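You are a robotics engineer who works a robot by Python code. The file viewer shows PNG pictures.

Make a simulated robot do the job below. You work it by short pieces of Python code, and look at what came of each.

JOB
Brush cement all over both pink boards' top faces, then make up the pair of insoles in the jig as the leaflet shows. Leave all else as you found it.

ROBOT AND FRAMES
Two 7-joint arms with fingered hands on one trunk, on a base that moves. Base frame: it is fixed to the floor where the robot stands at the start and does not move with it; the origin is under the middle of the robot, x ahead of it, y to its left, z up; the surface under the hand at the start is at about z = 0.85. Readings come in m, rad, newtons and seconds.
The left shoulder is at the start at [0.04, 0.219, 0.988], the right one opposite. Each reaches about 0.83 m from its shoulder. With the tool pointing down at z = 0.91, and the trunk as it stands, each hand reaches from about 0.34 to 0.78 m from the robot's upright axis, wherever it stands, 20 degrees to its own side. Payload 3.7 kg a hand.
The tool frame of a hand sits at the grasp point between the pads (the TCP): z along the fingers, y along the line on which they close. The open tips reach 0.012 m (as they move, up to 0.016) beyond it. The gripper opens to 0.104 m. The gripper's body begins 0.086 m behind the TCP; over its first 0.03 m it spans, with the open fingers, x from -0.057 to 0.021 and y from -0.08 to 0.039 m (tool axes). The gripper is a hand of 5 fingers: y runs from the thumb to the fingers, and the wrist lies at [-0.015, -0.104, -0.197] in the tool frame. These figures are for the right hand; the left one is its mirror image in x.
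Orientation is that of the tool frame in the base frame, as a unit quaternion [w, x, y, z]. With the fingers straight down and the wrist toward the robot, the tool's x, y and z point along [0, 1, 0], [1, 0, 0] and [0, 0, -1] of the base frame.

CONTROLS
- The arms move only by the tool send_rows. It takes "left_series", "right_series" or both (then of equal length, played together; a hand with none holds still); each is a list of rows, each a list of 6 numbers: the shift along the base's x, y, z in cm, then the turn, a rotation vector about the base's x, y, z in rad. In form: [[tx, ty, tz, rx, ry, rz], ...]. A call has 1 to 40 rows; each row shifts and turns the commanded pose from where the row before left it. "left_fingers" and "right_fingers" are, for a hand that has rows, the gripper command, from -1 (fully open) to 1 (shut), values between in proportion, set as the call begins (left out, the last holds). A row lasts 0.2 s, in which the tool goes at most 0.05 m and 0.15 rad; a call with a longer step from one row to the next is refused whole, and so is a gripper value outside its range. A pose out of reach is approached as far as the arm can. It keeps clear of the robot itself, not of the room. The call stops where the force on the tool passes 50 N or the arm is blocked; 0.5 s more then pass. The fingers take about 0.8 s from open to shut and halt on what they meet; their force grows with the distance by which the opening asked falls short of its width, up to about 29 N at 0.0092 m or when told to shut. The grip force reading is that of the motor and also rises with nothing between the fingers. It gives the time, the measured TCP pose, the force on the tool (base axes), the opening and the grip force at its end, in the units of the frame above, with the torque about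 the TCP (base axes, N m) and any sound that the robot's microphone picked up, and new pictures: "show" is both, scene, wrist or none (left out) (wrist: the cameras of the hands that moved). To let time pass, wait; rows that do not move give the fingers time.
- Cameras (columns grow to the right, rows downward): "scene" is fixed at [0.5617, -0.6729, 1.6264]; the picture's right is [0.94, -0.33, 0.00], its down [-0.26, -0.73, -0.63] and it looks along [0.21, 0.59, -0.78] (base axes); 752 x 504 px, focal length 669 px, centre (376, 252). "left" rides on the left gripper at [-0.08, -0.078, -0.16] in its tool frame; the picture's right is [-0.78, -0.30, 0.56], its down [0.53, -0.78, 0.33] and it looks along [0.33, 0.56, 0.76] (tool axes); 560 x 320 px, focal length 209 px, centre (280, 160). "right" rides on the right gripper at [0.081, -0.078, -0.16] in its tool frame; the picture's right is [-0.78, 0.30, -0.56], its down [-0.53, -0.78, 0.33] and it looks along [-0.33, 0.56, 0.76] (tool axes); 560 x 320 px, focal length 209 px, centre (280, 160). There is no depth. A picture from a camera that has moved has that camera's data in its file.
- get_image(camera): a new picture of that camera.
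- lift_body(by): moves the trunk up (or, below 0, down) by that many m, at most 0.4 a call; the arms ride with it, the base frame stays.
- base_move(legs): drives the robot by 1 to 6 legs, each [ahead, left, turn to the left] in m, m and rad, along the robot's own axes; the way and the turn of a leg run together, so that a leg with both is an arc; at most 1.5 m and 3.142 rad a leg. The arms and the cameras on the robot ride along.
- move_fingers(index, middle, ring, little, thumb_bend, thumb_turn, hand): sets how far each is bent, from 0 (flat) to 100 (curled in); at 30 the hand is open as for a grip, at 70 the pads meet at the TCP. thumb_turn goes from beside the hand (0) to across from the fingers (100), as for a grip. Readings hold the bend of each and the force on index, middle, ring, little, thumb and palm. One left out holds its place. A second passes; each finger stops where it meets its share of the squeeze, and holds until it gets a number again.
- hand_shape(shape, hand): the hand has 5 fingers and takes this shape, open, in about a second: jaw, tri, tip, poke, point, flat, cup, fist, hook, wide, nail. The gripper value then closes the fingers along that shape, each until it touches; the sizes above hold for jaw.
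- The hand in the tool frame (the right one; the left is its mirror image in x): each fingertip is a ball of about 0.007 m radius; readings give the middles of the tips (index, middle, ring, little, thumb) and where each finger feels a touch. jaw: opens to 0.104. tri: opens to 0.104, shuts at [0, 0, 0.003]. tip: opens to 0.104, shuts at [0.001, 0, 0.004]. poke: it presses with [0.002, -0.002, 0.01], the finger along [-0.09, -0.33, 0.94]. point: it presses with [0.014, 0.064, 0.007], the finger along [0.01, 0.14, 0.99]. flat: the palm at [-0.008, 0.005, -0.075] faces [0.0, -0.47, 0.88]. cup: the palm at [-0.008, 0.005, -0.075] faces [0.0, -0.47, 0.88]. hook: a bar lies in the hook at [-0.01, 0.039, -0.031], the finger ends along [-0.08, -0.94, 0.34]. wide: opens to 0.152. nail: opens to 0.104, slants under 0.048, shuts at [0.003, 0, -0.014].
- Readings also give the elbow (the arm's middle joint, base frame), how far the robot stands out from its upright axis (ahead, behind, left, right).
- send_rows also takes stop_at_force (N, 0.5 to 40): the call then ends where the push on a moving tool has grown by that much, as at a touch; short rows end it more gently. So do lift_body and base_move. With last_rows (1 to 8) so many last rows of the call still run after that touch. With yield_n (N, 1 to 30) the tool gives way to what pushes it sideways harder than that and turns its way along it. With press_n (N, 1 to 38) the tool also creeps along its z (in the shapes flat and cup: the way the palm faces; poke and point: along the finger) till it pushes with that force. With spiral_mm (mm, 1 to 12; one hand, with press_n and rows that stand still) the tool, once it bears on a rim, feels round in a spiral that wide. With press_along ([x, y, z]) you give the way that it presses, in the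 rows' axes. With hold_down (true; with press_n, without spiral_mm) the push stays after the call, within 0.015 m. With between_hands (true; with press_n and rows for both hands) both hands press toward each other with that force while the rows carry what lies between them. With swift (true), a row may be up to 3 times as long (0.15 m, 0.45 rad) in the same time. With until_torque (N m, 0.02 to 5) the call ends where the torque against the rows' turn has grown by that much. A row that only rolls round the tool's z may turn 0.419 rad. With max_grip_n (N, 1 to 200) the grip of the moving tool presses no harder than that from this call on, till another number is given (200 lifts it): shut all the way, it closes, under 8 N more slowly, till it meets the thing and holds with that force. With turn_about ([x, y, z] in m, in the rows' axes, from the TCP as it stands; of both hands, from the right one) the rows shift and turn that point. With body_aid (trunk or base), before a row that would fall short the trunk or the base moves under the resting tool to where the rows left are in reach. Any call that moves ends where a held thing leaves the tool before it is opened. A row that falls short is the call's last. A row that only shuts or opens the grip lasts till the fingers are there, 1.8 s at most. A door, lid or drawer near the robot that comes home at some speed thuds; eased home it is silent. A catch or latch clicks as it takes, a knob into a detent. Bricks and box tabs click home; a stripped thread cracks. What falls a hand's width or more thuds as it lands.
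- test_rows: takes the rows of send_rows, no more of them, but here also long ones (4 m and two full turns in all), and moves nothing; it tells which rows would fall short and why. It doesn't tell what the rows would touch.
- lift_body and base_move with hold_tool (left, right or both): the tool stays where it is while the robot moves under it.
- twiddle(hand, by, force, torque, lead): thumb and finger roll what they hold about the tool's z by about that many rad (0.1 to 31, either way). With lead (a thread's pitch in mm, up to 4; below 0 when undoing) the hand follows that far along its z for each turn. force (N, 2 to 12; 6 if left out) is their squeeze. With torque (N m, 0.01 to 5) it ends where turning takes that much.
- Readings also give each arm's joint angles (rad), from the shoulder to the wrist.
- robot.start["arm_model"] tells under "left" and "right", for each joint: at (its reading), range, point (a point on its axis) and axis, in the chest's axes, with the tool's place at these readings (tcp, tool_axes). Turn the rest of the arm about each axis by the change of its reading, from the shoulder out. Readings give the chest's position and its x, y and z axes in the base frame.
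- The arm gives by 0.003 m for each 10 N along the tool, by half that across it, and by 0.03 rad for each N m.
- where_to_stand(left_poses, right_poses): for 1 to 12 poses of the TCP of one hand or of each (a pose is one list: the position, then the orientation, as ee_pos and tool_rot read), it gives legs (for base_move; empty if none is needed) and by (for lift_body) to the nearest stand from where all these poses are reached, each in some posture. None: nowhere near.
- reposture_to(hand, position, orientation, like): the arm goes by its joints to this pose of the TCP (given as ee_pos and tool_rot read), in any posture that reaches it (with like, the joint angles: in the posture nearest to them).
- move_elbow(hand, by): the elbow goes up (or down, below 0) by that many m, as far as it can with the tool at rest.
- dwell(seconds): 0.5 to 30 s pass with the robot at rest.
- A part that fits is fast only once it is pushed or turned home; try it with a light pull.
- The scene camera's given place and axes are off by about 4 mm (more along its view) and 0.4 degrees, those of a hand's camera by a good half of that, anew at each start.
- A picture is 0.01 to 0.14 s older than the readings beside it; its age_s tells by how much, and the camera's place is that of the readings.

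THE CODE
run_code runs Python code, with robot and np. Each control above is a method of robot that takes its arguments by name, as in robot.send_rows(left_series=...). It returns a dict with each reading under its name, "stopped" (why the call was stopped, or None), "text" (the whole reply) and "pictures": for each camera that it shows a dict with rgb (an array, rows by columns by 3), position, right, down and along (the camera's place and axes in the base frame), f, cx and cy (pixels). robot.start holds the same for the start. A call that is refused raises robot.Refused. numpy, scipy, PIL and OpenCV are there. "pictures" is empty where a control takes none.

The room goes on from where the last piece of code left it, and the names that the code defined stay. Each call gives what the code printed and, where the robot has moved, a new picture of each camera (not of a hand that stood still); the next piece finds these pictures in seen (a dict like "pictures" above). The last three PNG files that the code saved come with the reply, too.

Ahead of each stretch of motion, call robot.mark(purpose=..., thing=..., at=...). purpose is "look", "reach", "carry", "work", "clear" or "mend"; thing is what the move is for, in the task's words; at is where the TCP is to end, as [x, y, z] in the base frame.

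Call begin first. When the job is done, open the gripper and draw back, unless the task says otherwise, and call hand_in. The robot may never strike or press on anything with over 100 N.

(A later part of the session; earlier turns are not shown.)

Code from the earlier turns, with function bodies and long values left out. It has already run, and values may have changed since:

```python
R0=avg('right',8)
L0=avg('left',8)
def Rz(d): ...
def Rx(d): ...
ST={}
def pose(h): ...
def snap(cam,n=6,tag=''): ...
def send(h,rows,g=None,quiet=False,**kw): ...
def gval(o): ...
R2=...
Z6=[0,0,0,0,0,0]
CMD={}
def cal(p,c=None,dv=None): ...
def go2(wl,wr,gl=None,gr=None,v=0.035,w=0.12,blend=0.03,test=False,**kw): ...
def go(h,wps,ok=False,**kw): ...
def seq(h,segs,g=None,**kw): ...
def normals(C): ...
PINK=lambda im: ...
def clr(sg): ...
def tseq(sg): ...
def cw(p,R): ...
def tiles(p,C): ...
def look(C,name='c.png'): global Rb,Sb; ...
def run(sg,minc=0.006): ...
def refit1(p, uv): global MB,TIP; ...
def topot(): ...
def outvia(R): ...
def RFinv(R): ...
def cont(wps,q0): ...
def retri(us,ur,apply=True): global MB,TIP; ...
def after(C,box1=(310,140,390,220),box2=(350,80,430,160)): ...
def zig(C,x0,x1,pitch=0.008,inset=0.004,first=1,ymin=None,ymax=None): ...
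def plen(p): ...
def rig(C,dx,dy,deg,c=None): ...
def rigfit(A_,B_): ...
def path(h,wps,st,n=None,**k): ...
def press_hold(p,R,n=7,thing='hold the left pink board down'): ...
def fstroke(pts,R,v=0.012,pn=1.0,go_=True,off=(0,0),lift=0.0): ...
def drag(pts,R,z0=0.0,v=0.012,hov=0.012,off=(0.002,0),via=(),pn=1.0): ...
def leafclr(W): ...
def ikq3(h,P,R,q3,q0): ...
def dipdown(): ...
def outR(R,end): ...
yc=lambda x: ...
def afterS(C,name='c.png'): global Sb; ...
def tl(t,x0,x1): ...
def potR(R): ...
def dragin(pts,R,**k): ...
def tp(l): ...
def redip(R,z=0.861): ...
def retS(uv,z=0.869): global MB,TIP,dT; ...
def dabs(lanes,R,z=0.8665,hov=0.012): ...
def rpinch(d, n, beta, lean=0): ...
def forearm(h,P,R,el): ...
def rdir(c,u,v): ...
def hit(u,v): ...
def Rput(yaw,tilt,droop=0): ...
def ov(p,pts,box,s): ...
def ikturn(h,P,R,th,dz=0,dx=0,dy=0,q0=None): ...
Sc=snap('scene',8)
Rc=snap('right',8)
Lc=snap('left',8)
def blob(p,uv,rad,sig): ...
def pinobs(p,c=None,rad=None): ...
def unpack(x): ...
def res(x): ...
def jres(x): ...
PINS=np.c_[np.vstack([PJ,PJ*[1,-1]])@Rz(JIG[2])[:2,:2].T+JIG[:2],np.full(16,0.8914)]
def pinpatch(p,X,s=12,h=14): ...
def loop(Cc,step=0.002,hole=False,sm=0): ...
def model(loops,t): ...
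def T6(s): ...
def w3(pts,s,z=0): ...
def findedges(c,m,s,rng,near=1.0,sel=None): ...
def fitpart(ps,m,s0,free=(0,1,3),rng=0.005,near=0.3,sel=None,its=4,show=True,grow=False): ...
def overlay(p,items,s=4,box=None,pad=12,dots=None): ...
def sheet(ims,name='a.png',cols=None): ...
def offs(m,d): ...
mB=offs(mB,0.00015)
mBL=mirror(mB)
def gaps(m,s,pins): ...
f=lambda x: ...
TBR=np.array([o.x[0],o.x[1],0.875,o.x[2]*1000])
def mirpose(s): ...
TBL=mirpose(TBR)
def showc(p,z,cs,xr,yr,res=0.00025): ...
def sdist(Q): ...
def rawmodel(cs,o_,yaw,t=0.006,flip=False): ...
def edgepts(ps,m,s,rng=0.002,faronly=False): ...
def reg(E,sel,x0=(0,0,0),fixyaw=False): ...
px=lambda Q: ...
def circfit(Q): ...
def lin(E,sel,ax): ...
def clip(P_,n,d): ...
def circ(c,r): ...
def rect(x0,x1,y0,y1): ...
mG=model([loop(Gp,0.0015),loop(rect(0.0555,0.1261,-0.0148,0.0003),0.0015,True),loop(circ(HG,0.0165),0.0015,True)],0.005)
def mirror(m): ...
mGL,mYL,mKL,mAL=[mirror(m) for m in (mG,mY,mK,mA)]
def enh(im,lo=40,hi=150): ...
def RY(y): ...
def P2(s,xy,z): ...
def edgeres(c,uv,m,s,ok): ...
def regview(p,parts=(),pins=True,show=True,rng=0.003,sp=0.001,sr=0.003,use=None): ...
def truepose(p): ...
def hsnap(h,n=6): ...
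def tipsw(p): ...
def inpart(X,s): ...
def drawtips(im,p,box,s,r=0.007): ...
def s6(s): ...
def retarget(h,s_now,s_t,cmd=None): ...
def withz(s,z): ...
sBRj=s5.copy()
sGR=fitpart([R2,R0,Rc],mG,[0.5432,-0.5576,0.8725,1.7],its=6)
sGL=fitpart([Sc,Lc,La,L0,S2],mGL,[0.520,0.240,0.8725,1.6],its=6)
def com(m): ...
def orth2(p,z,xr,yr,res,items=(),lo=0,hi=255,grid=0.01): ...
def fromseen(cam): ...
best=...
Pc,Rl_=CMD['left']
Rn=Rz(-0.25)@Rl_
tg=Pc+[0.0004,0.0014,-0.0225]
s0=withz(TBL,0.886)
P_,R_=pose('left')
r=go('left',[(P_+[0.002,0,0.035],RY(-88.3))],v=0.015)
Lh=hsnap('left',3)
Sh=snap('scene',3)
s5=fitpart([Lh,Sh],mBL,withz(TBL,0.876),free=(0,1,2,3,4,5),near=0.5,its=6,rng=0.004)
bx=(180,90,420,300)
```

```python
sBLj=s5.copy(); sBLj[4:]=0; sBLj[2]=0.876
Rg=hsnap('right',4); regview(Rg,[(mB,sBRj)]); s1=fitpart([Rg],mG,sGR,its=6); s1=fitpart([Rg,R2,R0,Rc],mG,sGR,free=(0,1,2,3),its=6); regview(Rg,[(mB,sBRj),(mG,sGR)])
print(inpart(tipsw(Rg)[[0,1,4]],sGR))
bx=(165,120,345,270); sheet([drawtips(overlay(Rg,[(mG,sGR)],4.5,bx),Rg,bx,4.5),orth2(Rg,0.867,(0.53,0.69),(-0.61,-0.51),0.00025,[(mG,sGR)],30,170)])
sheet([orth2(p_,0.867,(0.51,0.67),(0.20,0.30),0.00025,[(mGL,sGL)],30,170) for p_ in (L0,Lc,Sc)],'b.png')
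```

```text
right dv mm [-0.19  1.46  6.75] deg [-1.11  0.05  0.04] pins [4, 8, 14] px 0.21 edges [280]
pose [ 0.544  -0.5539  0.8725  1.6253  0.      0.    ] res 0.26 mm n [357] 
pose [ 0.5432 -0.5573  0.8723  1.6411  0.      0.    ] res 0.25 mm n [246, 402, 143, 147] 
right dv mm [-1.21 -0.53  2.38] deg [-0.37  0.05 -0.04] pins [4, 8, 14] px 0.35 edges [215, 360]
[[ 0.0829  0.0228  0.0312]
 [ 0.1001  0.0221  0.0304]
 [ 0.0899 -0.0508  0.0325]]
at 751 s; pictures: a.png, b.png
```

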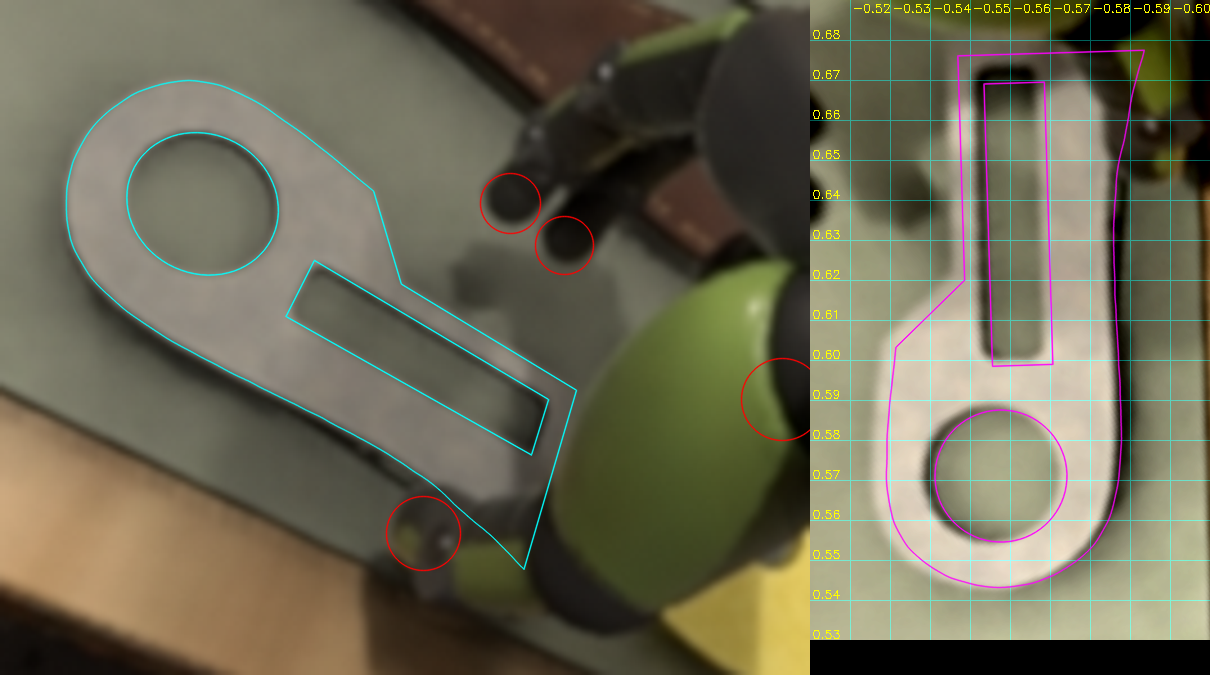

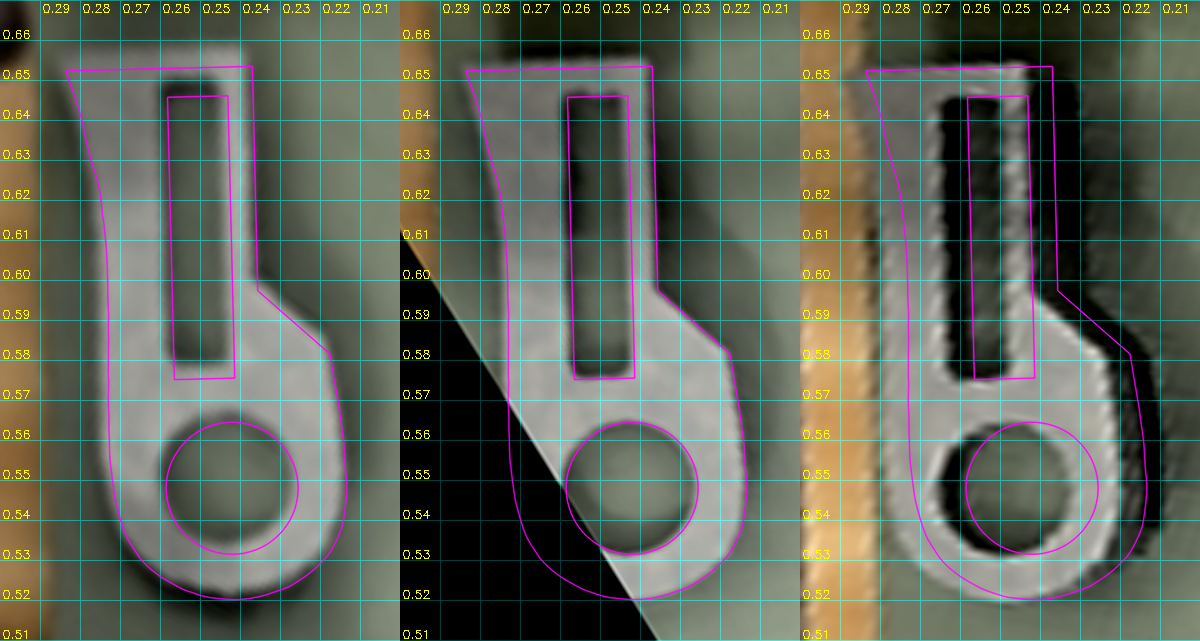

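```python
regview(Rg,[(mG,sGR)],pins=False); t_=inpart(tipsw(Rg)[[0,1,4]],sGR); print(t_)
def tipmid(t_): return (t_[0]+t_[1])/4+t_[2]/2
want=np.array([0.092,-0.0123,-0.002]); d=Rz(sGR[3])@(want-tipmid(t_)); print(d)
Pc,Rr_=CMD['right']; tg=Pc+d; Rr_=Rx(1.0)@Rr_; print(tg)
robot.mark(purpose='reach',thing='right grey heel frame',at=[float(x) for x in tg])
r=go2([((0.62,-0.07,0.94),RY(-88.3)),((0.615,0.04,0.95),RY(-88.3))],[(np.r_[tg[:2],0.888],Rr_),(tg,Rr_)],v=0.02,blend=0.005,gl=gval(0.058))
Rg=hsnap('right',1); regview(Rg,[(mG,sGR)],pins=False); t_=inpart(tipsw(Rg)[[0,1,4]],sGR); print(t_,tipmid(t_))
bx=(165,120,345,270); sheet([drawtips(overlay(Rg,[(mG,sGR)],4.5,bx),Rg,bx,4.5)])
```

```text
right dv mm [-1.17 -0.25  1.14] deg [-0.01  0.02 -0.07] pins [] px 0.00 edges [358]
[[ 0.0829  0.0231  0.0302]
 [ 0.1001  0.0225  0.0294]
 [ 0.0899 -0.0505  0.031 ]]
[ 0.0012  0.0016 -0.0324]
[ 0.6357 -0.5654  0.8726]
t752.8 stop: None
left P[0.6147 0.041  0.9514] F[-0.3  0.4 -0.3] open 0.0575 grip 0.1 ff[0.0, 0.0, 0.1, 0.1, 0.1, 0.0] q[ 1.34  1.05 -1.04  1.94  1.98 -1.4  -0.66]
right P[ 0.6368 -0.5653  0.8731] F[0.  0.  0.4] open 0.0572 grip 0.1 ff[0.0, 0.0, 0.1, 0.2, 0.0, 0.1] q[ 1.24  1.32 -1.18  1.39  2.14 -1.6  -1.52]
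right dv mm [-0.83  1.75  1.35] deg [ 0.    0.04 -0.07] pins [] px 0.00 edges [321]
[[ 0.0849  0.0273 -0.0012]
 [ 0.1021  0.0267 -0.002 ]
 [ 0.0919 -0.0463 -0.0016]] [ 0.0927 -0.0097 -0.0016]
at 753 s; pictures: scene, right, left, a.png
```

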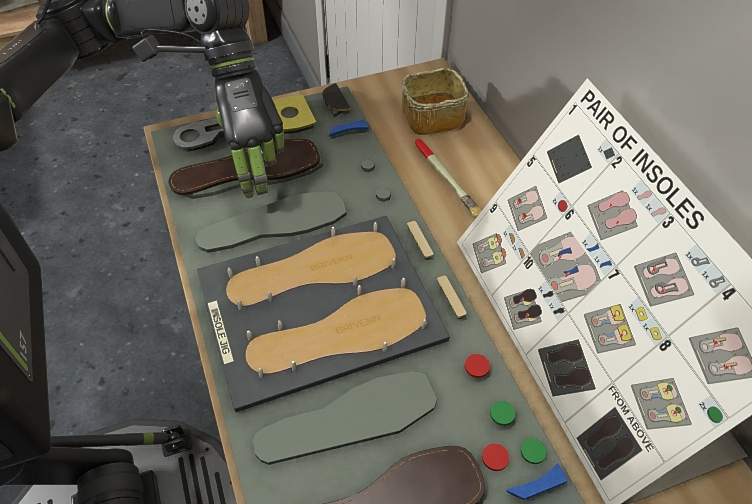

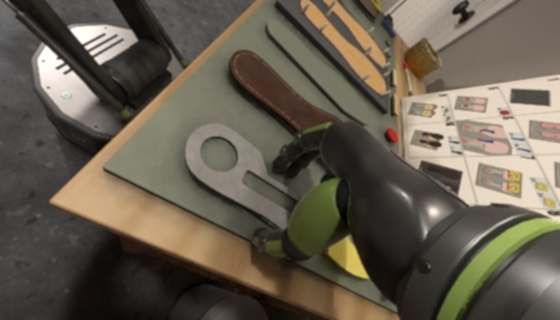

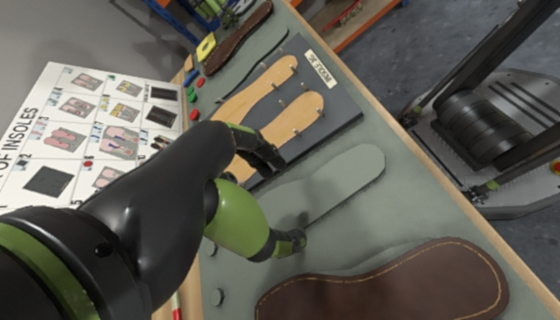

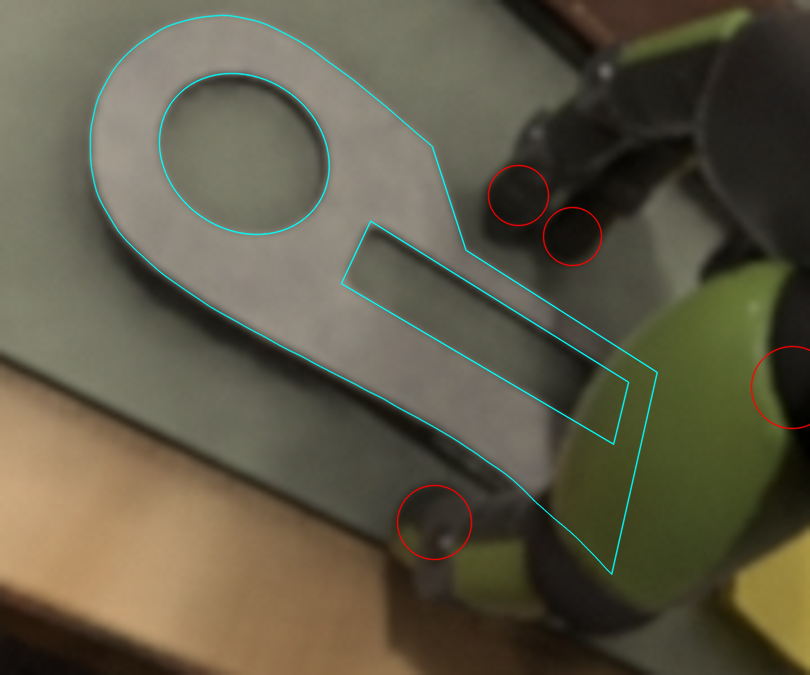

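```python
Pc,Rr_=CMD['right']
r=go('right',[(Pc+[-0.0005,-0.0028,-0.0003],Rr_)],g=1.0,post=3,max_grip_n=7.5)
print(ST['right_fingertips'],r.get('right_touch'))
Rg=hsnap('right',1); Rg['dv']=np.array([-0.0009,0.001,0.0012,0,0,0]); sg=fitpart([Rg],mG,sGR,its=6); t_=inpart(tipsw(Rg)[[0,1,4]],sg); print(t_,tipmid(t_))
bx=(165,120,345,270); sheet([drawtips(overlay(Rg,[(mG,sg)],4.5,bx),Rg,bx,4.5)])
```

```text
t754.3 stop: None right P[ 0.6353 -0.5667  0.8737] F[-0.8 -0.4  0.5] open 0.0335 grip 7.8 ff[2.2, 3.1, 0.1, 0.1, 5.3, 0.1] q[ 1.24  1.32 -1.18  1.38  2.14 -1.61 -1.52]
[[0.0091, 0.0234, 0.004], [-0.009, 0.0227, 0.0038], [-0.0258, -0.0071, -0.0578], [-0.036, -0.0081, -0.0626], [0.0009, -0.0262, 0.0032]] [[0.009, 0.0182, 0.004], [-0.0096, 0.0169, 0.0038], None, None, [-0.0004, -0.0201, 0.003]]
pose [ 0.5427 -0.5579  0.8725  1.3959  0.      0.    ] res 0.07 mm n [311] 
[[ 0.0823  0.0133 -0.0012]
 [ 0.1004  0.0127 -0.001 ]
 [ 0.0908 -0.0362 -0.0012]] [ 0.0911 -0.0116 -0.0012]
at 754 s; pictures: scene, right, a.png
```

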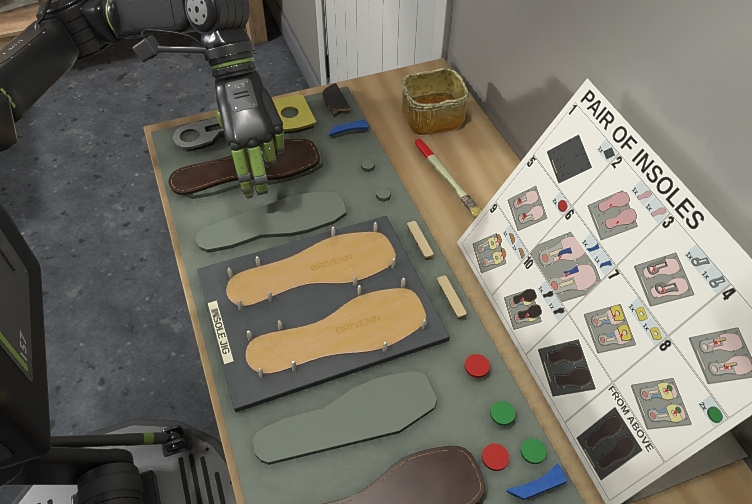

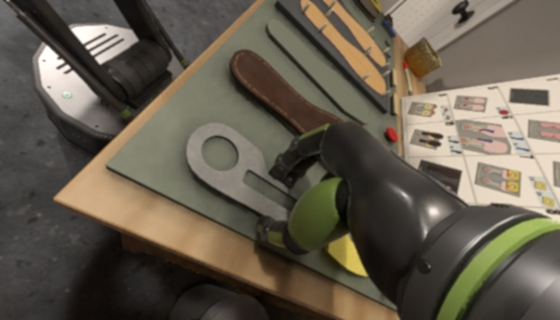

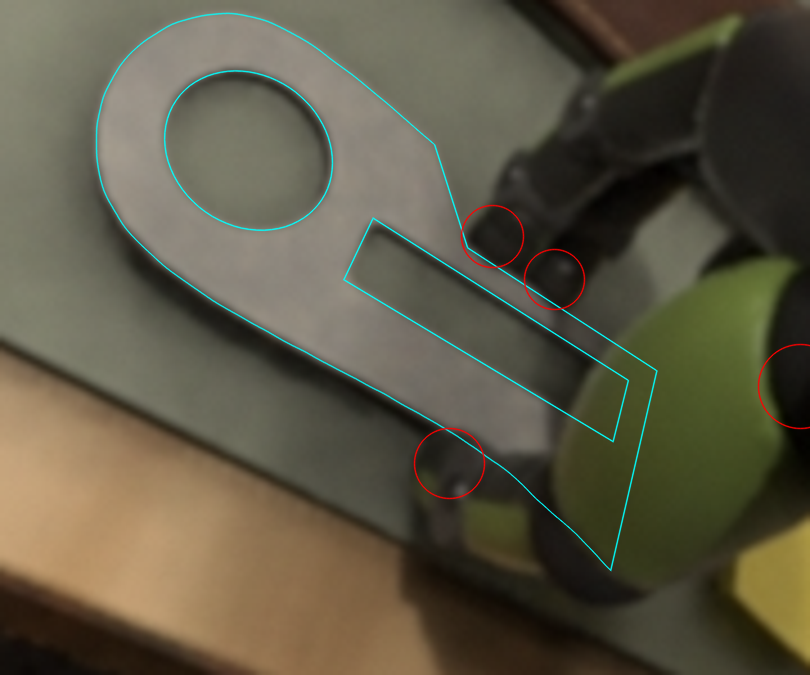

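```python
TR=s6((TBR+sBRj[:4])/2); TL=s6((TBL+sBLj[:4])/2); TR[2]=TL[2]=0.881; print(TR,TL)
Pt,Rt=retarget('right',sg,withz(TR,0.9025),cmd=truepose(Rg)); Pt=Pt-[0.0005,0.0005,0.0005]
robot.mark(purpose='carry',thing='right grey heel frame onto the right board',at=[float(x) for x in Pt])
Pc,Rr_=CMD['right']
r=seq('right',[([(Pc+[0,0,0.01],Rr_)],dict(v=0.005,ease=False)),([(Pc+[0,0.005,0.045],Rr_),(Pt+[0,-0.03,0.012],Rt),(Pt,Rt)],dict(v=0.035,blend=0.02))])
print(ST['right_fingertips'],r.get('right_touch'))
Lh=hsnap('left',1)
```

```text
[ 0.5464 -0.212   0.881   1.6813  0.      0.    ] [ 0.5432 -0.1046  0.881   1.7888  0.      0.    ]
t757.6 stop: None right P[ 0.6389 -0.2151  0.9057] F[ 0.  -0.3 -0.1] open 0.0327 grip 7.7 ff[3.3, 3.9, 0.1, 0.0, 7.1, 0.0] q[ 1.4   0.76 -1.26  1.87  1.83 -1.21 -0.53]
[[0.0085, 0.0223, 0.0048], [-0.0075, 0.0223, 0.0035], [-0.0258, -0.0053, -0.0652], [-0.0378, -0.0052, -0.0701], [0.0009, -0.0262, 0.0032]] [[0.0093, 0.017, 0.0037], [-0.0071, 0.0169, 0.0042], None, None, [-0.0002, -0.02, 0.0034]]
at 758 s; pictures: scene, right
```

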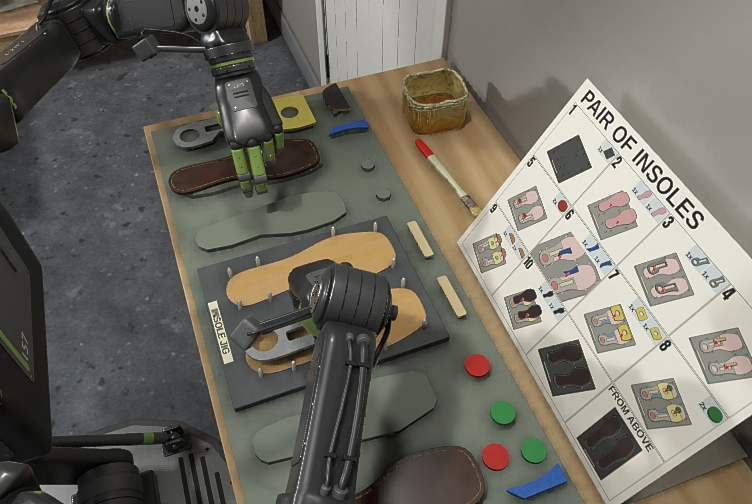

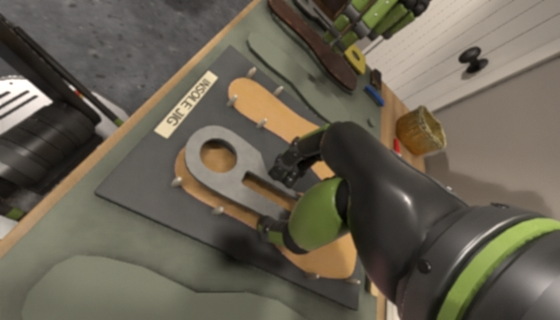

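```python
Rh=fromseen('right'); Sh=fromseen('scene'); AMB=[205,160,100]
for m_ in (mB,mBL): m_['col']=AMB; m_['ct']=0.07
mG['col']=mGL['col']=[130,125,120]; mG['ct']=mGL['ct']=0.05
regview(Rh,[(mBL,sBLj)]); regview(Lh,[(mBL,sBLj)])
s5=fitpart([Rh,Sh,Lh],mG,withz(TR,0.9025),free=(0,1,2,3,4,5),near=0.5,its=7,rng=0.004); print(TR)
print(inpart(tipsw(Rh)[[0,1,4]],s5))
bx=(165,110,345,270); sheet([drawtips(overlay(Rh,[(mG,s5),(mB,sBRj)],4,bx),Rh,bx,4),overlay(Sh,[(mG,s5)],600),overlay(Lh,[(mG,s5)],600)],cols=2)
```

```text
right dv mm [ 0.16  0.62 -0.97] deg [-0.11  0.06  0.01] pins [2, 3, 6, 7, 8, 9, 10, 11] px 0.14 edges [148]
left dv mm [ 0.46 -1.43 -0.16] deg [ 0.06 -0.02 -0.05] pins [2, 3, 6, 7, 8] px 0.12 edges [128]
pose [ 0.547  -0.2081  0.8996  2.1239 -2.5203 -0.7308] res 0.19 mm n [308, 216, 254] 
[ 0.5464 -0.212   0.881   1.6813  0.      0.    ]
[[ 0.0834  0.0127 -0.0029]
 [ 0.0994  0.0125 -0.0023]
 [ 0.0907 -0.0359 -0.0028]]
at 758 s; pictures: a.png
```

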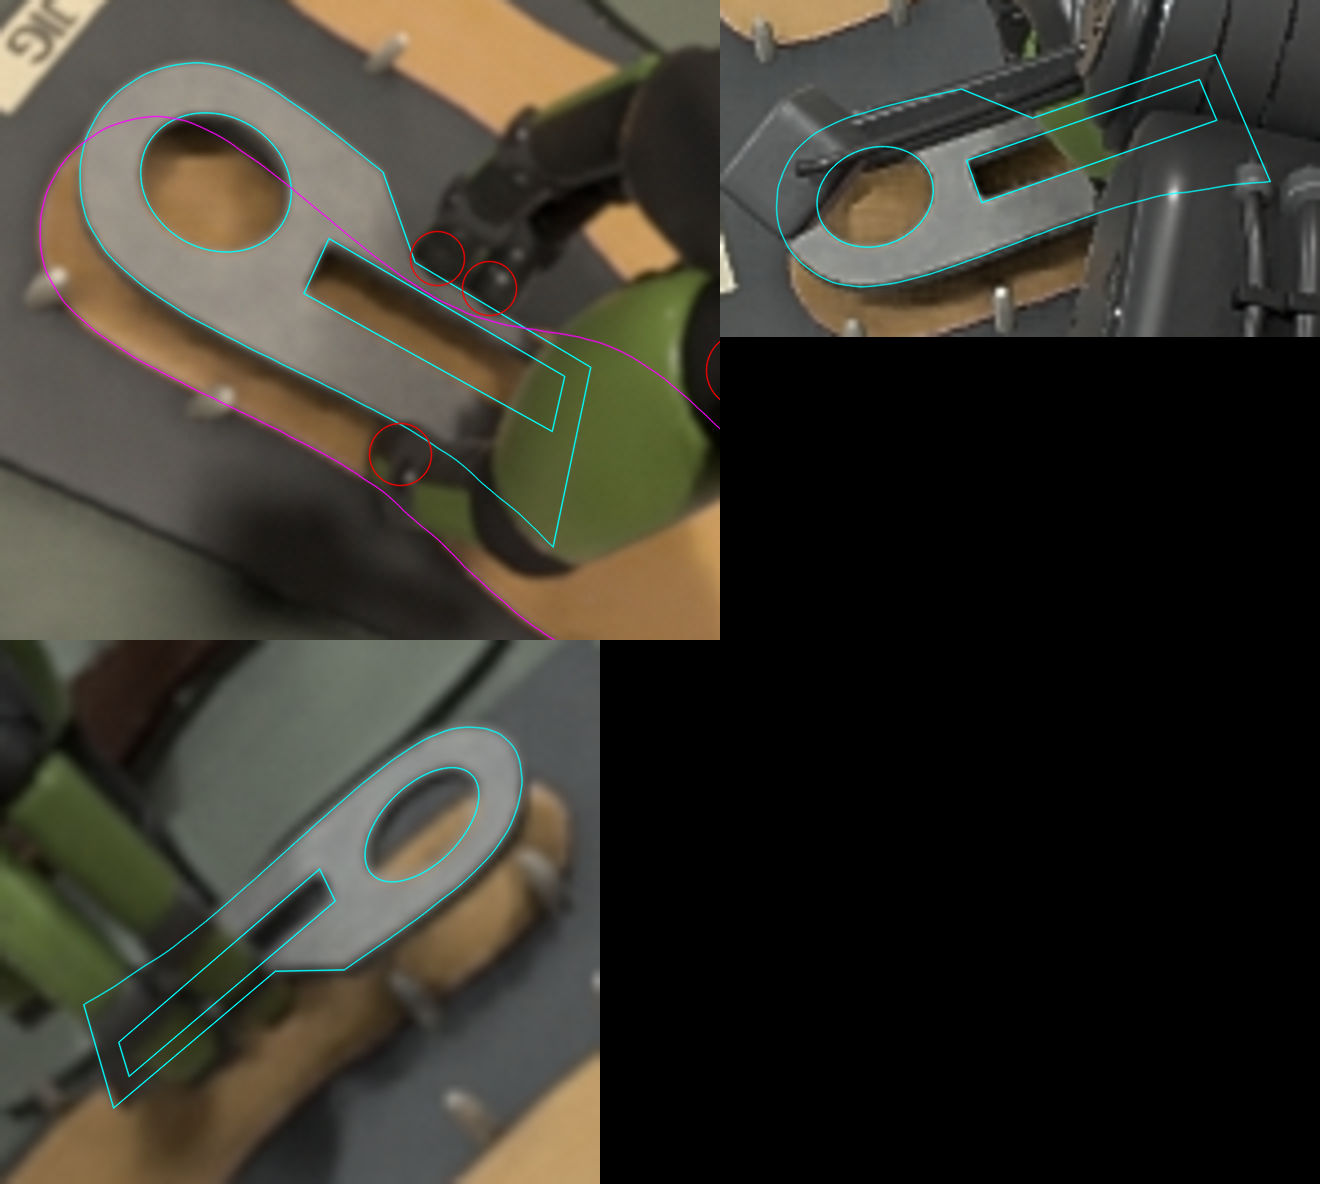

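```python
s5b=s5.copy(); s5b[4]-=0.4; s5b[2]-=0.09*np.radians(0.4)
Pa,Ra_=retarget('right',s5b,withz(TR,0.9015)); Pb,Rb_=retarget('right',s5b,withz(TR,0.8875))
r=go('right',[(Pa,Ra_)],v=0.004,w=0.03,quiet=True,post=1)
print(Pa,pose('right')[0])
r=go('right',[(Pb,Rb_)],v=0.004,ease=False,stop_at_force=2.5)
print(ST['right_fingertips'],r.get('right_touch'))
def look(h,m,s0,static,free=(0,1,2,3,4,5),rng=0.004,others=None,box=None,scene=True,near=0.5,show=True,n=1):
    ph=hsnap(h,n); regview(ph,static); ps=[ph]
    if scene: ps.append(snap('scene',n))
    if others:
        po=hsnap(others,n); regview(po,static); ps.append(po)
    s=fitpart(ps,m,s0,free=free,near=near,its=7,rng=rng)
    if show:
        bx=box or ((165,110,345,270) if h=='right' else (215,110,395,270)); sc=720/(bx[2]-bx[0])
        sheet([drawtips(overlay(ph,[(m,s)],sc,bx),ph,bx,sc)]+[overlay(p_,[(m,s)],600) for p_ in ps[1:]],cols=2)
    look.ps=ps
    return s
s5=look('right',mG,withz(TR,0.8875),[(mBL,sBLj)],others='left'); print(TR); print(inpart(tipsw(look.ps[0])[[0,1,4]],s5))
```

```text
[ 0.6371 -0.2245  0.9022] [ 0.6388 -0.2226  0.9029]
t760.9 stop: stopped in row 4 (right hand): the force on the tool changed by as much as was asked; the commanded pose now lies on the row's line, as far along as the tool got right P[ 0.6385 -0.2232  0.8924] F[0.6 0.6 0.9] open 0.0313 grip 7.5 ff[3.7, 3.6, 0.0, 0.0, 7.0, 0.1] q[ 1.36  0.78 -1.26  1.84  1.87 -1.22 -0.58]
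[[0.0085, 0.0223, 0.0048], [-0.0091, 0.0215, 0.0053], [-0.0248, -0.004, -0.0649], [-0.0378, -0.0052, -0.0701], [-0.0003, -0.0254, 0.0029]] [[0.0088, 0.0167, 0.0037], [-0.0091, 0.017, 0.0047], None, None, [-0.0015, -0.0204, 0.0023]]
right dv mm [-0.07  0.42 -0.13] deg [-0.01  0.05  0.11] pins [2, 3, 6, 11, 14] px 0.21 edges [145]
left dv mm [ 0.41 -0.9   0.19] deg [ 0.02 -0.08 -0.05] pins [2, 3, 6, 7, 8, 14, 15] px 0.10 edges [130]
pose [ 0.5478 -0.2079  0.8959 -1.481   6.3884  1.9378] res 0.44 mm n [309, 241, 144] 
[ 0.5464 -0.212   0.881   1.6813  0.      0.    ]
[[ 0.0813  0.0094  0.0014]
 [ 0.0989  0.0096  0.0019]
 [ 0.0928 -0.0377  0.0044]]
at 761 s; pictures: scene, right, a.png
```

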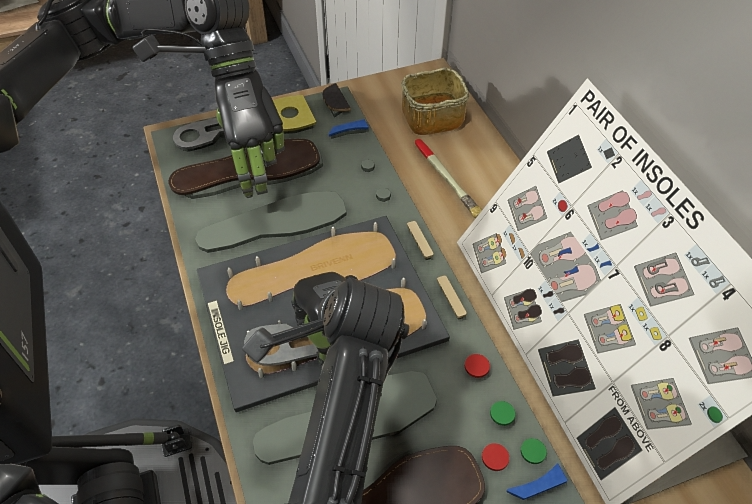

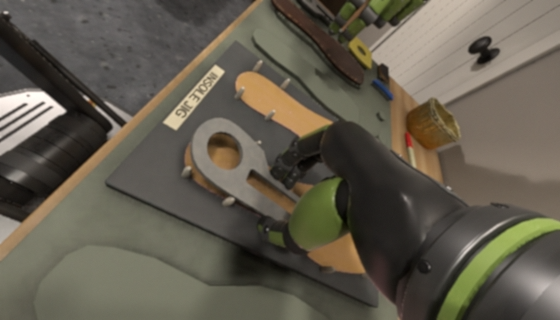

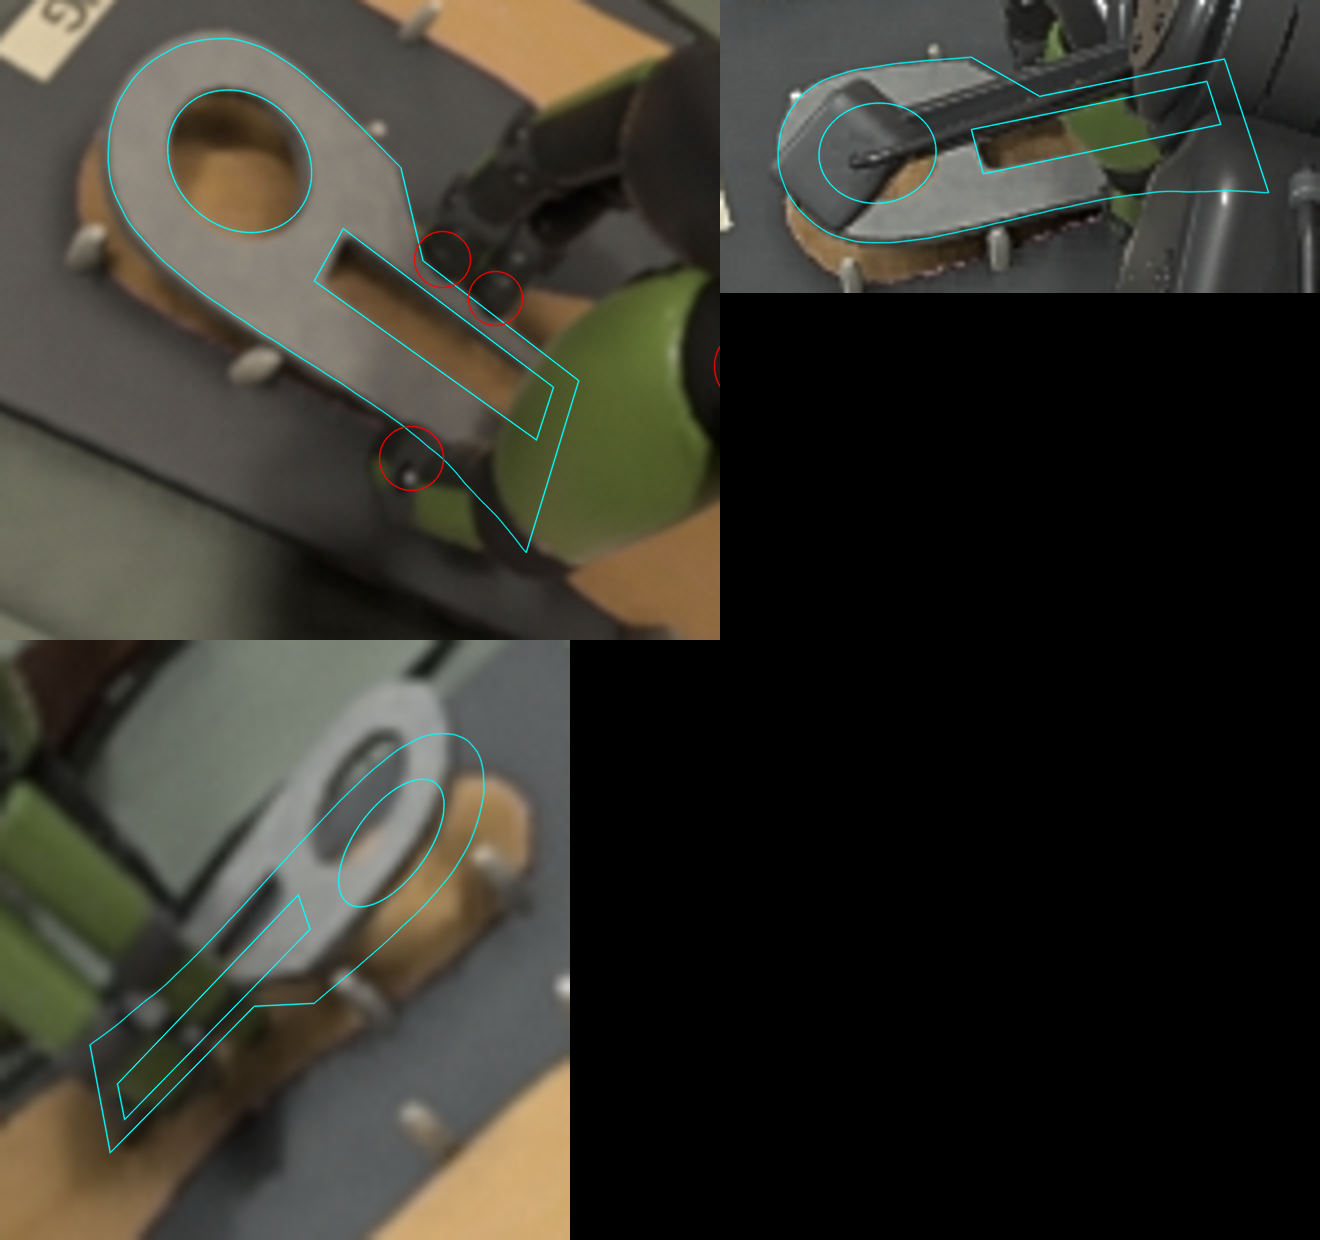

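```python
def multifit(ps,m,inits,free=(0,1,2,3,4,5),rng=0.005,near=0.5):
    best=None
    for s0 in inits:
        s=fitpart(ps,m,s0,free=free,near=near,its=6,rng=rng,show=False); sc=0
        for p_ in ps:
            X,N,w,ok,d=findedges(cal(p_),m,s,0.002,near); sc+=(ok&(np.abs(d)<0.0006)).sum()
        if best is None or sc>best[0]: best=(sc,s)
    print('score',best[0],np.round(best[1],4)); return best[1]
inits=[[0.548,-0.2155,0.891+0.09*np.radians(p_),1.7,p_,r_] for p_ in (7,10,13) for r_ in (0,-4)]
s5=multifit(look.ps,mG,inits); ph=look.ps[0]; print(inpart(tipsw(ph)[[0,1,4]],s5)); print(inpart(PINS[[10,11,14,15]],s5))
bx=(165,110,345,270); sheet([drawtips(overlay(ph,[(mG,s5)],4,bx),ph,bx,4)]+[overlay(p_,[(mG,s5)],600) for p_ in look.ps[1:]],cols=2)
```

```text
score 559 [ 0.5481 -0.2157  0.9081  1.9046 11.4467 -1.3183]
[[ 0.0835  0.0125 -0.0027]
 [ 0.101   0.0116 -0.0007]
 [ 0.0921 -0.0353 -0.002 ]]
[[ 0.0543 -0.0311 -0.0067]
 [ 0.0135 -0.0254 -0.0148]
 [ 0.0543  0.0331 -0.0052]
 [ 0.0137  0.0321 -0.0135]]
at 761 s; pictures: a.png
```

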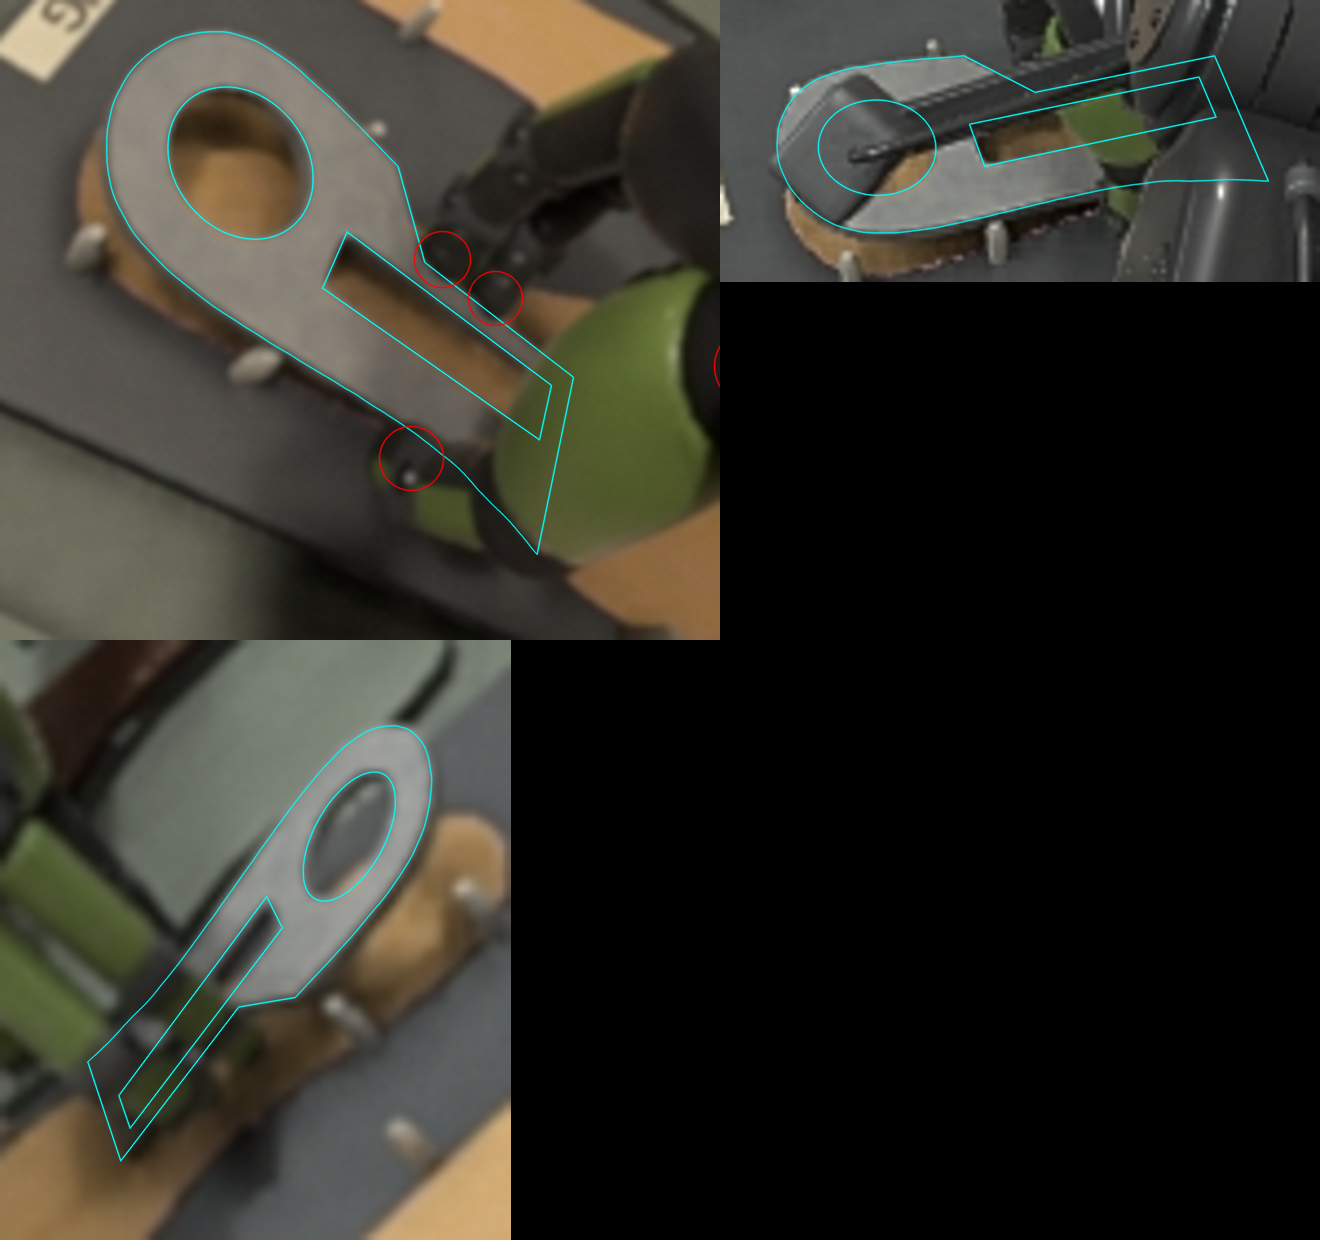

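```python
OFFS={'right':np.array([0.0016,0.0015,0.0005]),'left':np.array([0.0,-0.001,-0.0005])}
def aim(h,s_now,s_t,p):
    # command that brings the held part from s_now (fitted with view p) to s_t
    P_,R_=retarget(h,s_now,s_t,cmd=(p['tcp'],p['R'])); return P_-OFFS[h],R_
CMD['right']=None
Pa,Ra_=aim('right',s5,withz(TR,0.9005),ph); print(Pa)
robot.mark(purpose='mend',thing='right grey heel frame, off the pin',at=[float(x) for x in Pa])
r=go('right',[(Pa,Ra_)],v=0.004,w=0.06,post=2)
print(pose('right')[0]-Pa)
s5=look('right',mG,withz(TR,0.9005),[(mBL,sBLj)],others='left'); print(TR); print(inpart(tipsw(look.ps[0])[[0,1,4]],s5))
```

```text
[ 0.6364 -0.2213  0.9023]
t762.4 stop: None right P[ 0.6361 -0.2212  0.902 ] F[-0.9 -0.9 -0.6] open 0.0314 grip 7.7 ff[3.7, 3.4, 0.0, 0.0, 7.2, 0.0] q[ 1.35  0.85 -1.24  2.02  1.71 -1.1  -0.53]
[-0.0003  0.0001 -0.0003]
right dv mm [0.32 1.02 0.32] deg [-0.27 -0.05  0.01] pins [2, 3, 7, 8, 9, 10, 11, 14, 15] px 0.23 edges [158]
left dv mm [ 0.31 -1.24  0.2 ] deg [ 0.11 -0.07  0.03] pins [2, 3, 6, 7, 8, 10, 11, 14, 15] px 0.17 edges [131]
pose [ 0.5437 -0.2183  0.8975  4.6529 -1.6751 -1.0213] res 0.43 mm n [250, 193, 154] 
[ 0.5464 -0.212   0.881   1.6813  0.      0.    ]
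[[ 0.0864  0.0134 -0.0017]
 [ 0.1029  0.012   0.0005]
 [ 0.0903 -0.0349 -0.0022]]
at 762 s; pictures: scene, right, a.png
```

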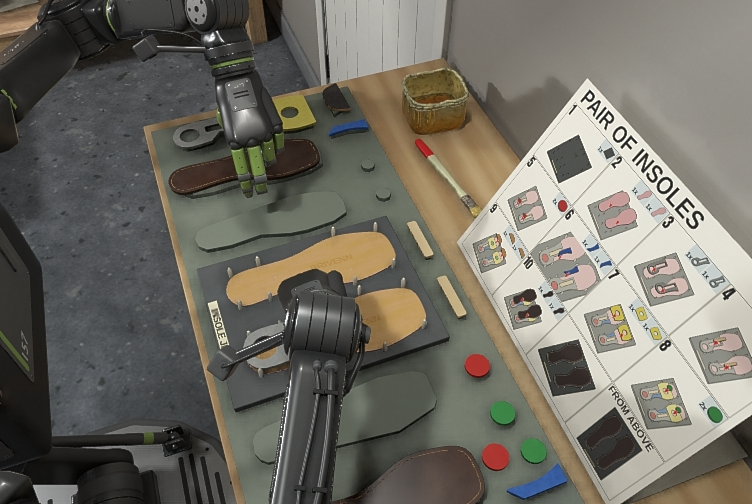

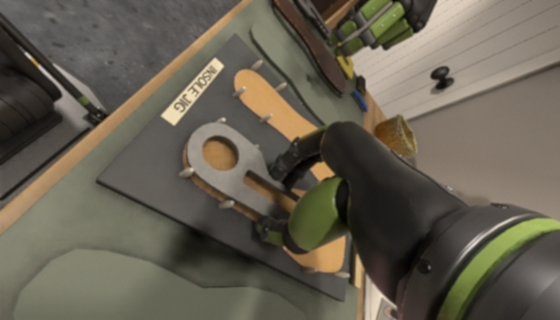

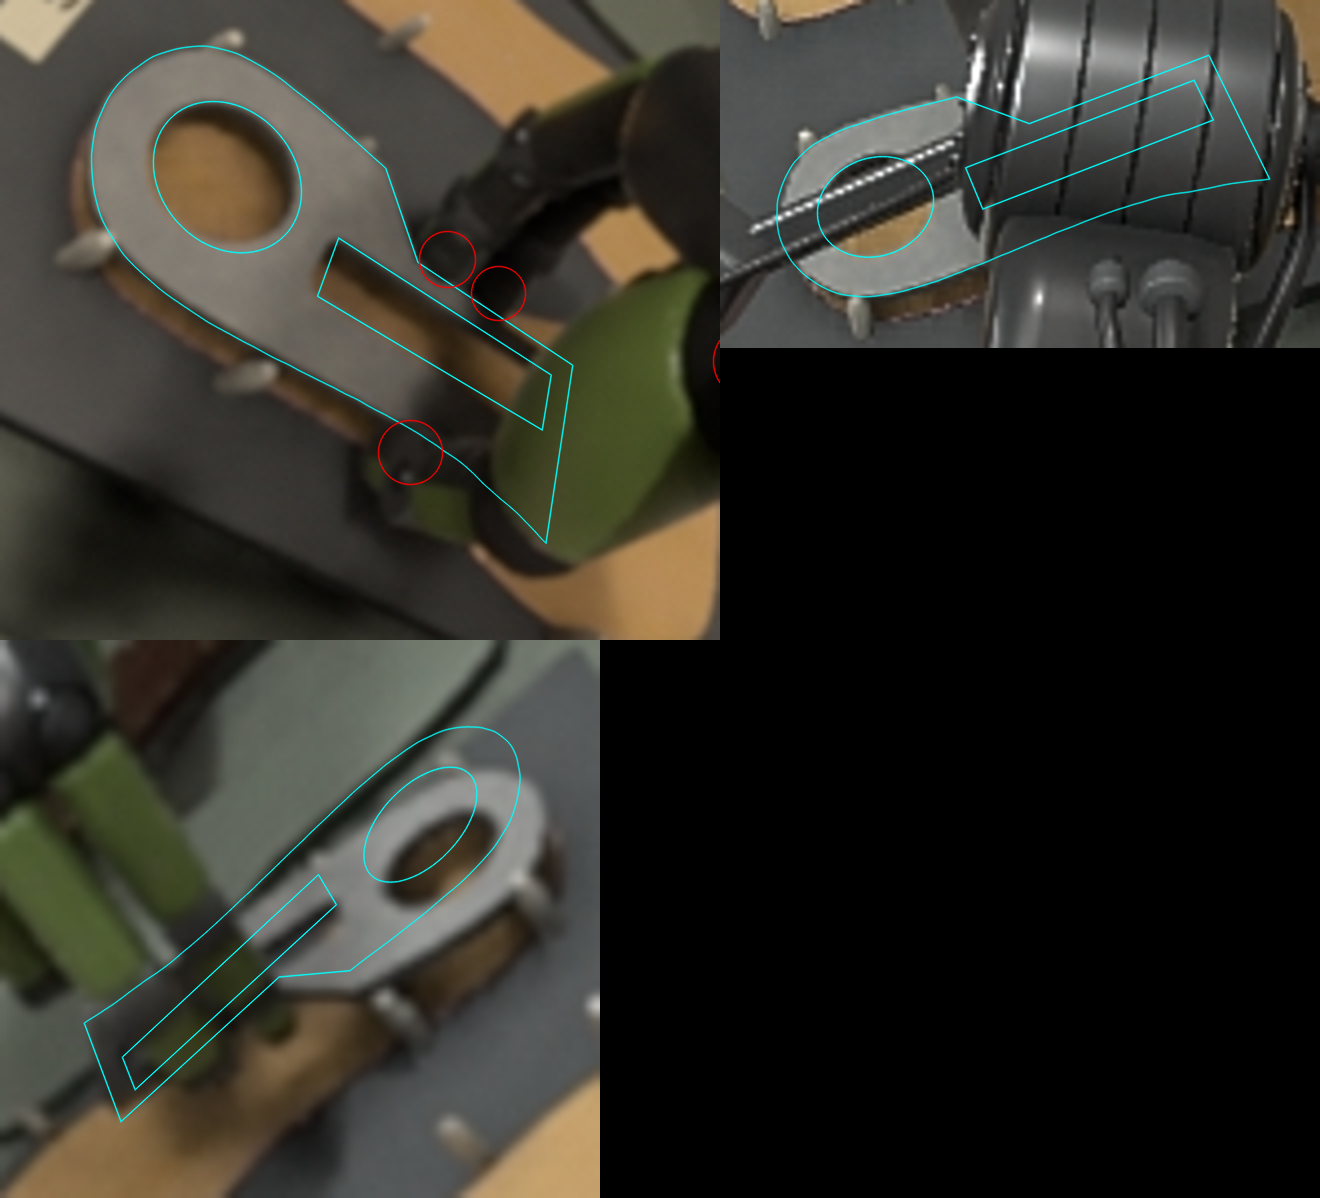

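```python
inits=[[0.546,-0.2125,0.900+0.09*np.radians(p_),1.7,p_,r_] for p_ in (-4,-7,-10) for r_ in (0,-3)]
s5=multifit(look.ps,mG,inits); ph=look.ps[0]; print(inpart(tipsw(ph)[[0,1,4]],s5)); print(inpart(PINS[[10,11,14,15]],s5))
bx=(165,110,345,270); sheet([drawtips(overlay(ph,[(mG,s5)],4,bx),ph,bx,4)]+[overlay(p_,[(mG,s5)],600) for p_ in look.ps[1:]],cols=2)
```

```text
score 498 [ 0.5447 -0.211   0.8866  0.1528 -8.141   1.1313]
[[ 0.0848  0.0128 -0.0008]
 [ 0.1015  0.0127 -0.0005]
 [ 0.0925 -0.0351 -0.0005]]
[[ 0.0564 -0.0345 -0.0026]
 [ 0.0152 -0.03    0.0032]
 [ 0.0545  0.0297 -0.0036]
 [ 0.0136  0.0274  0.0023]]
at 762 s; pictures: a.png
```

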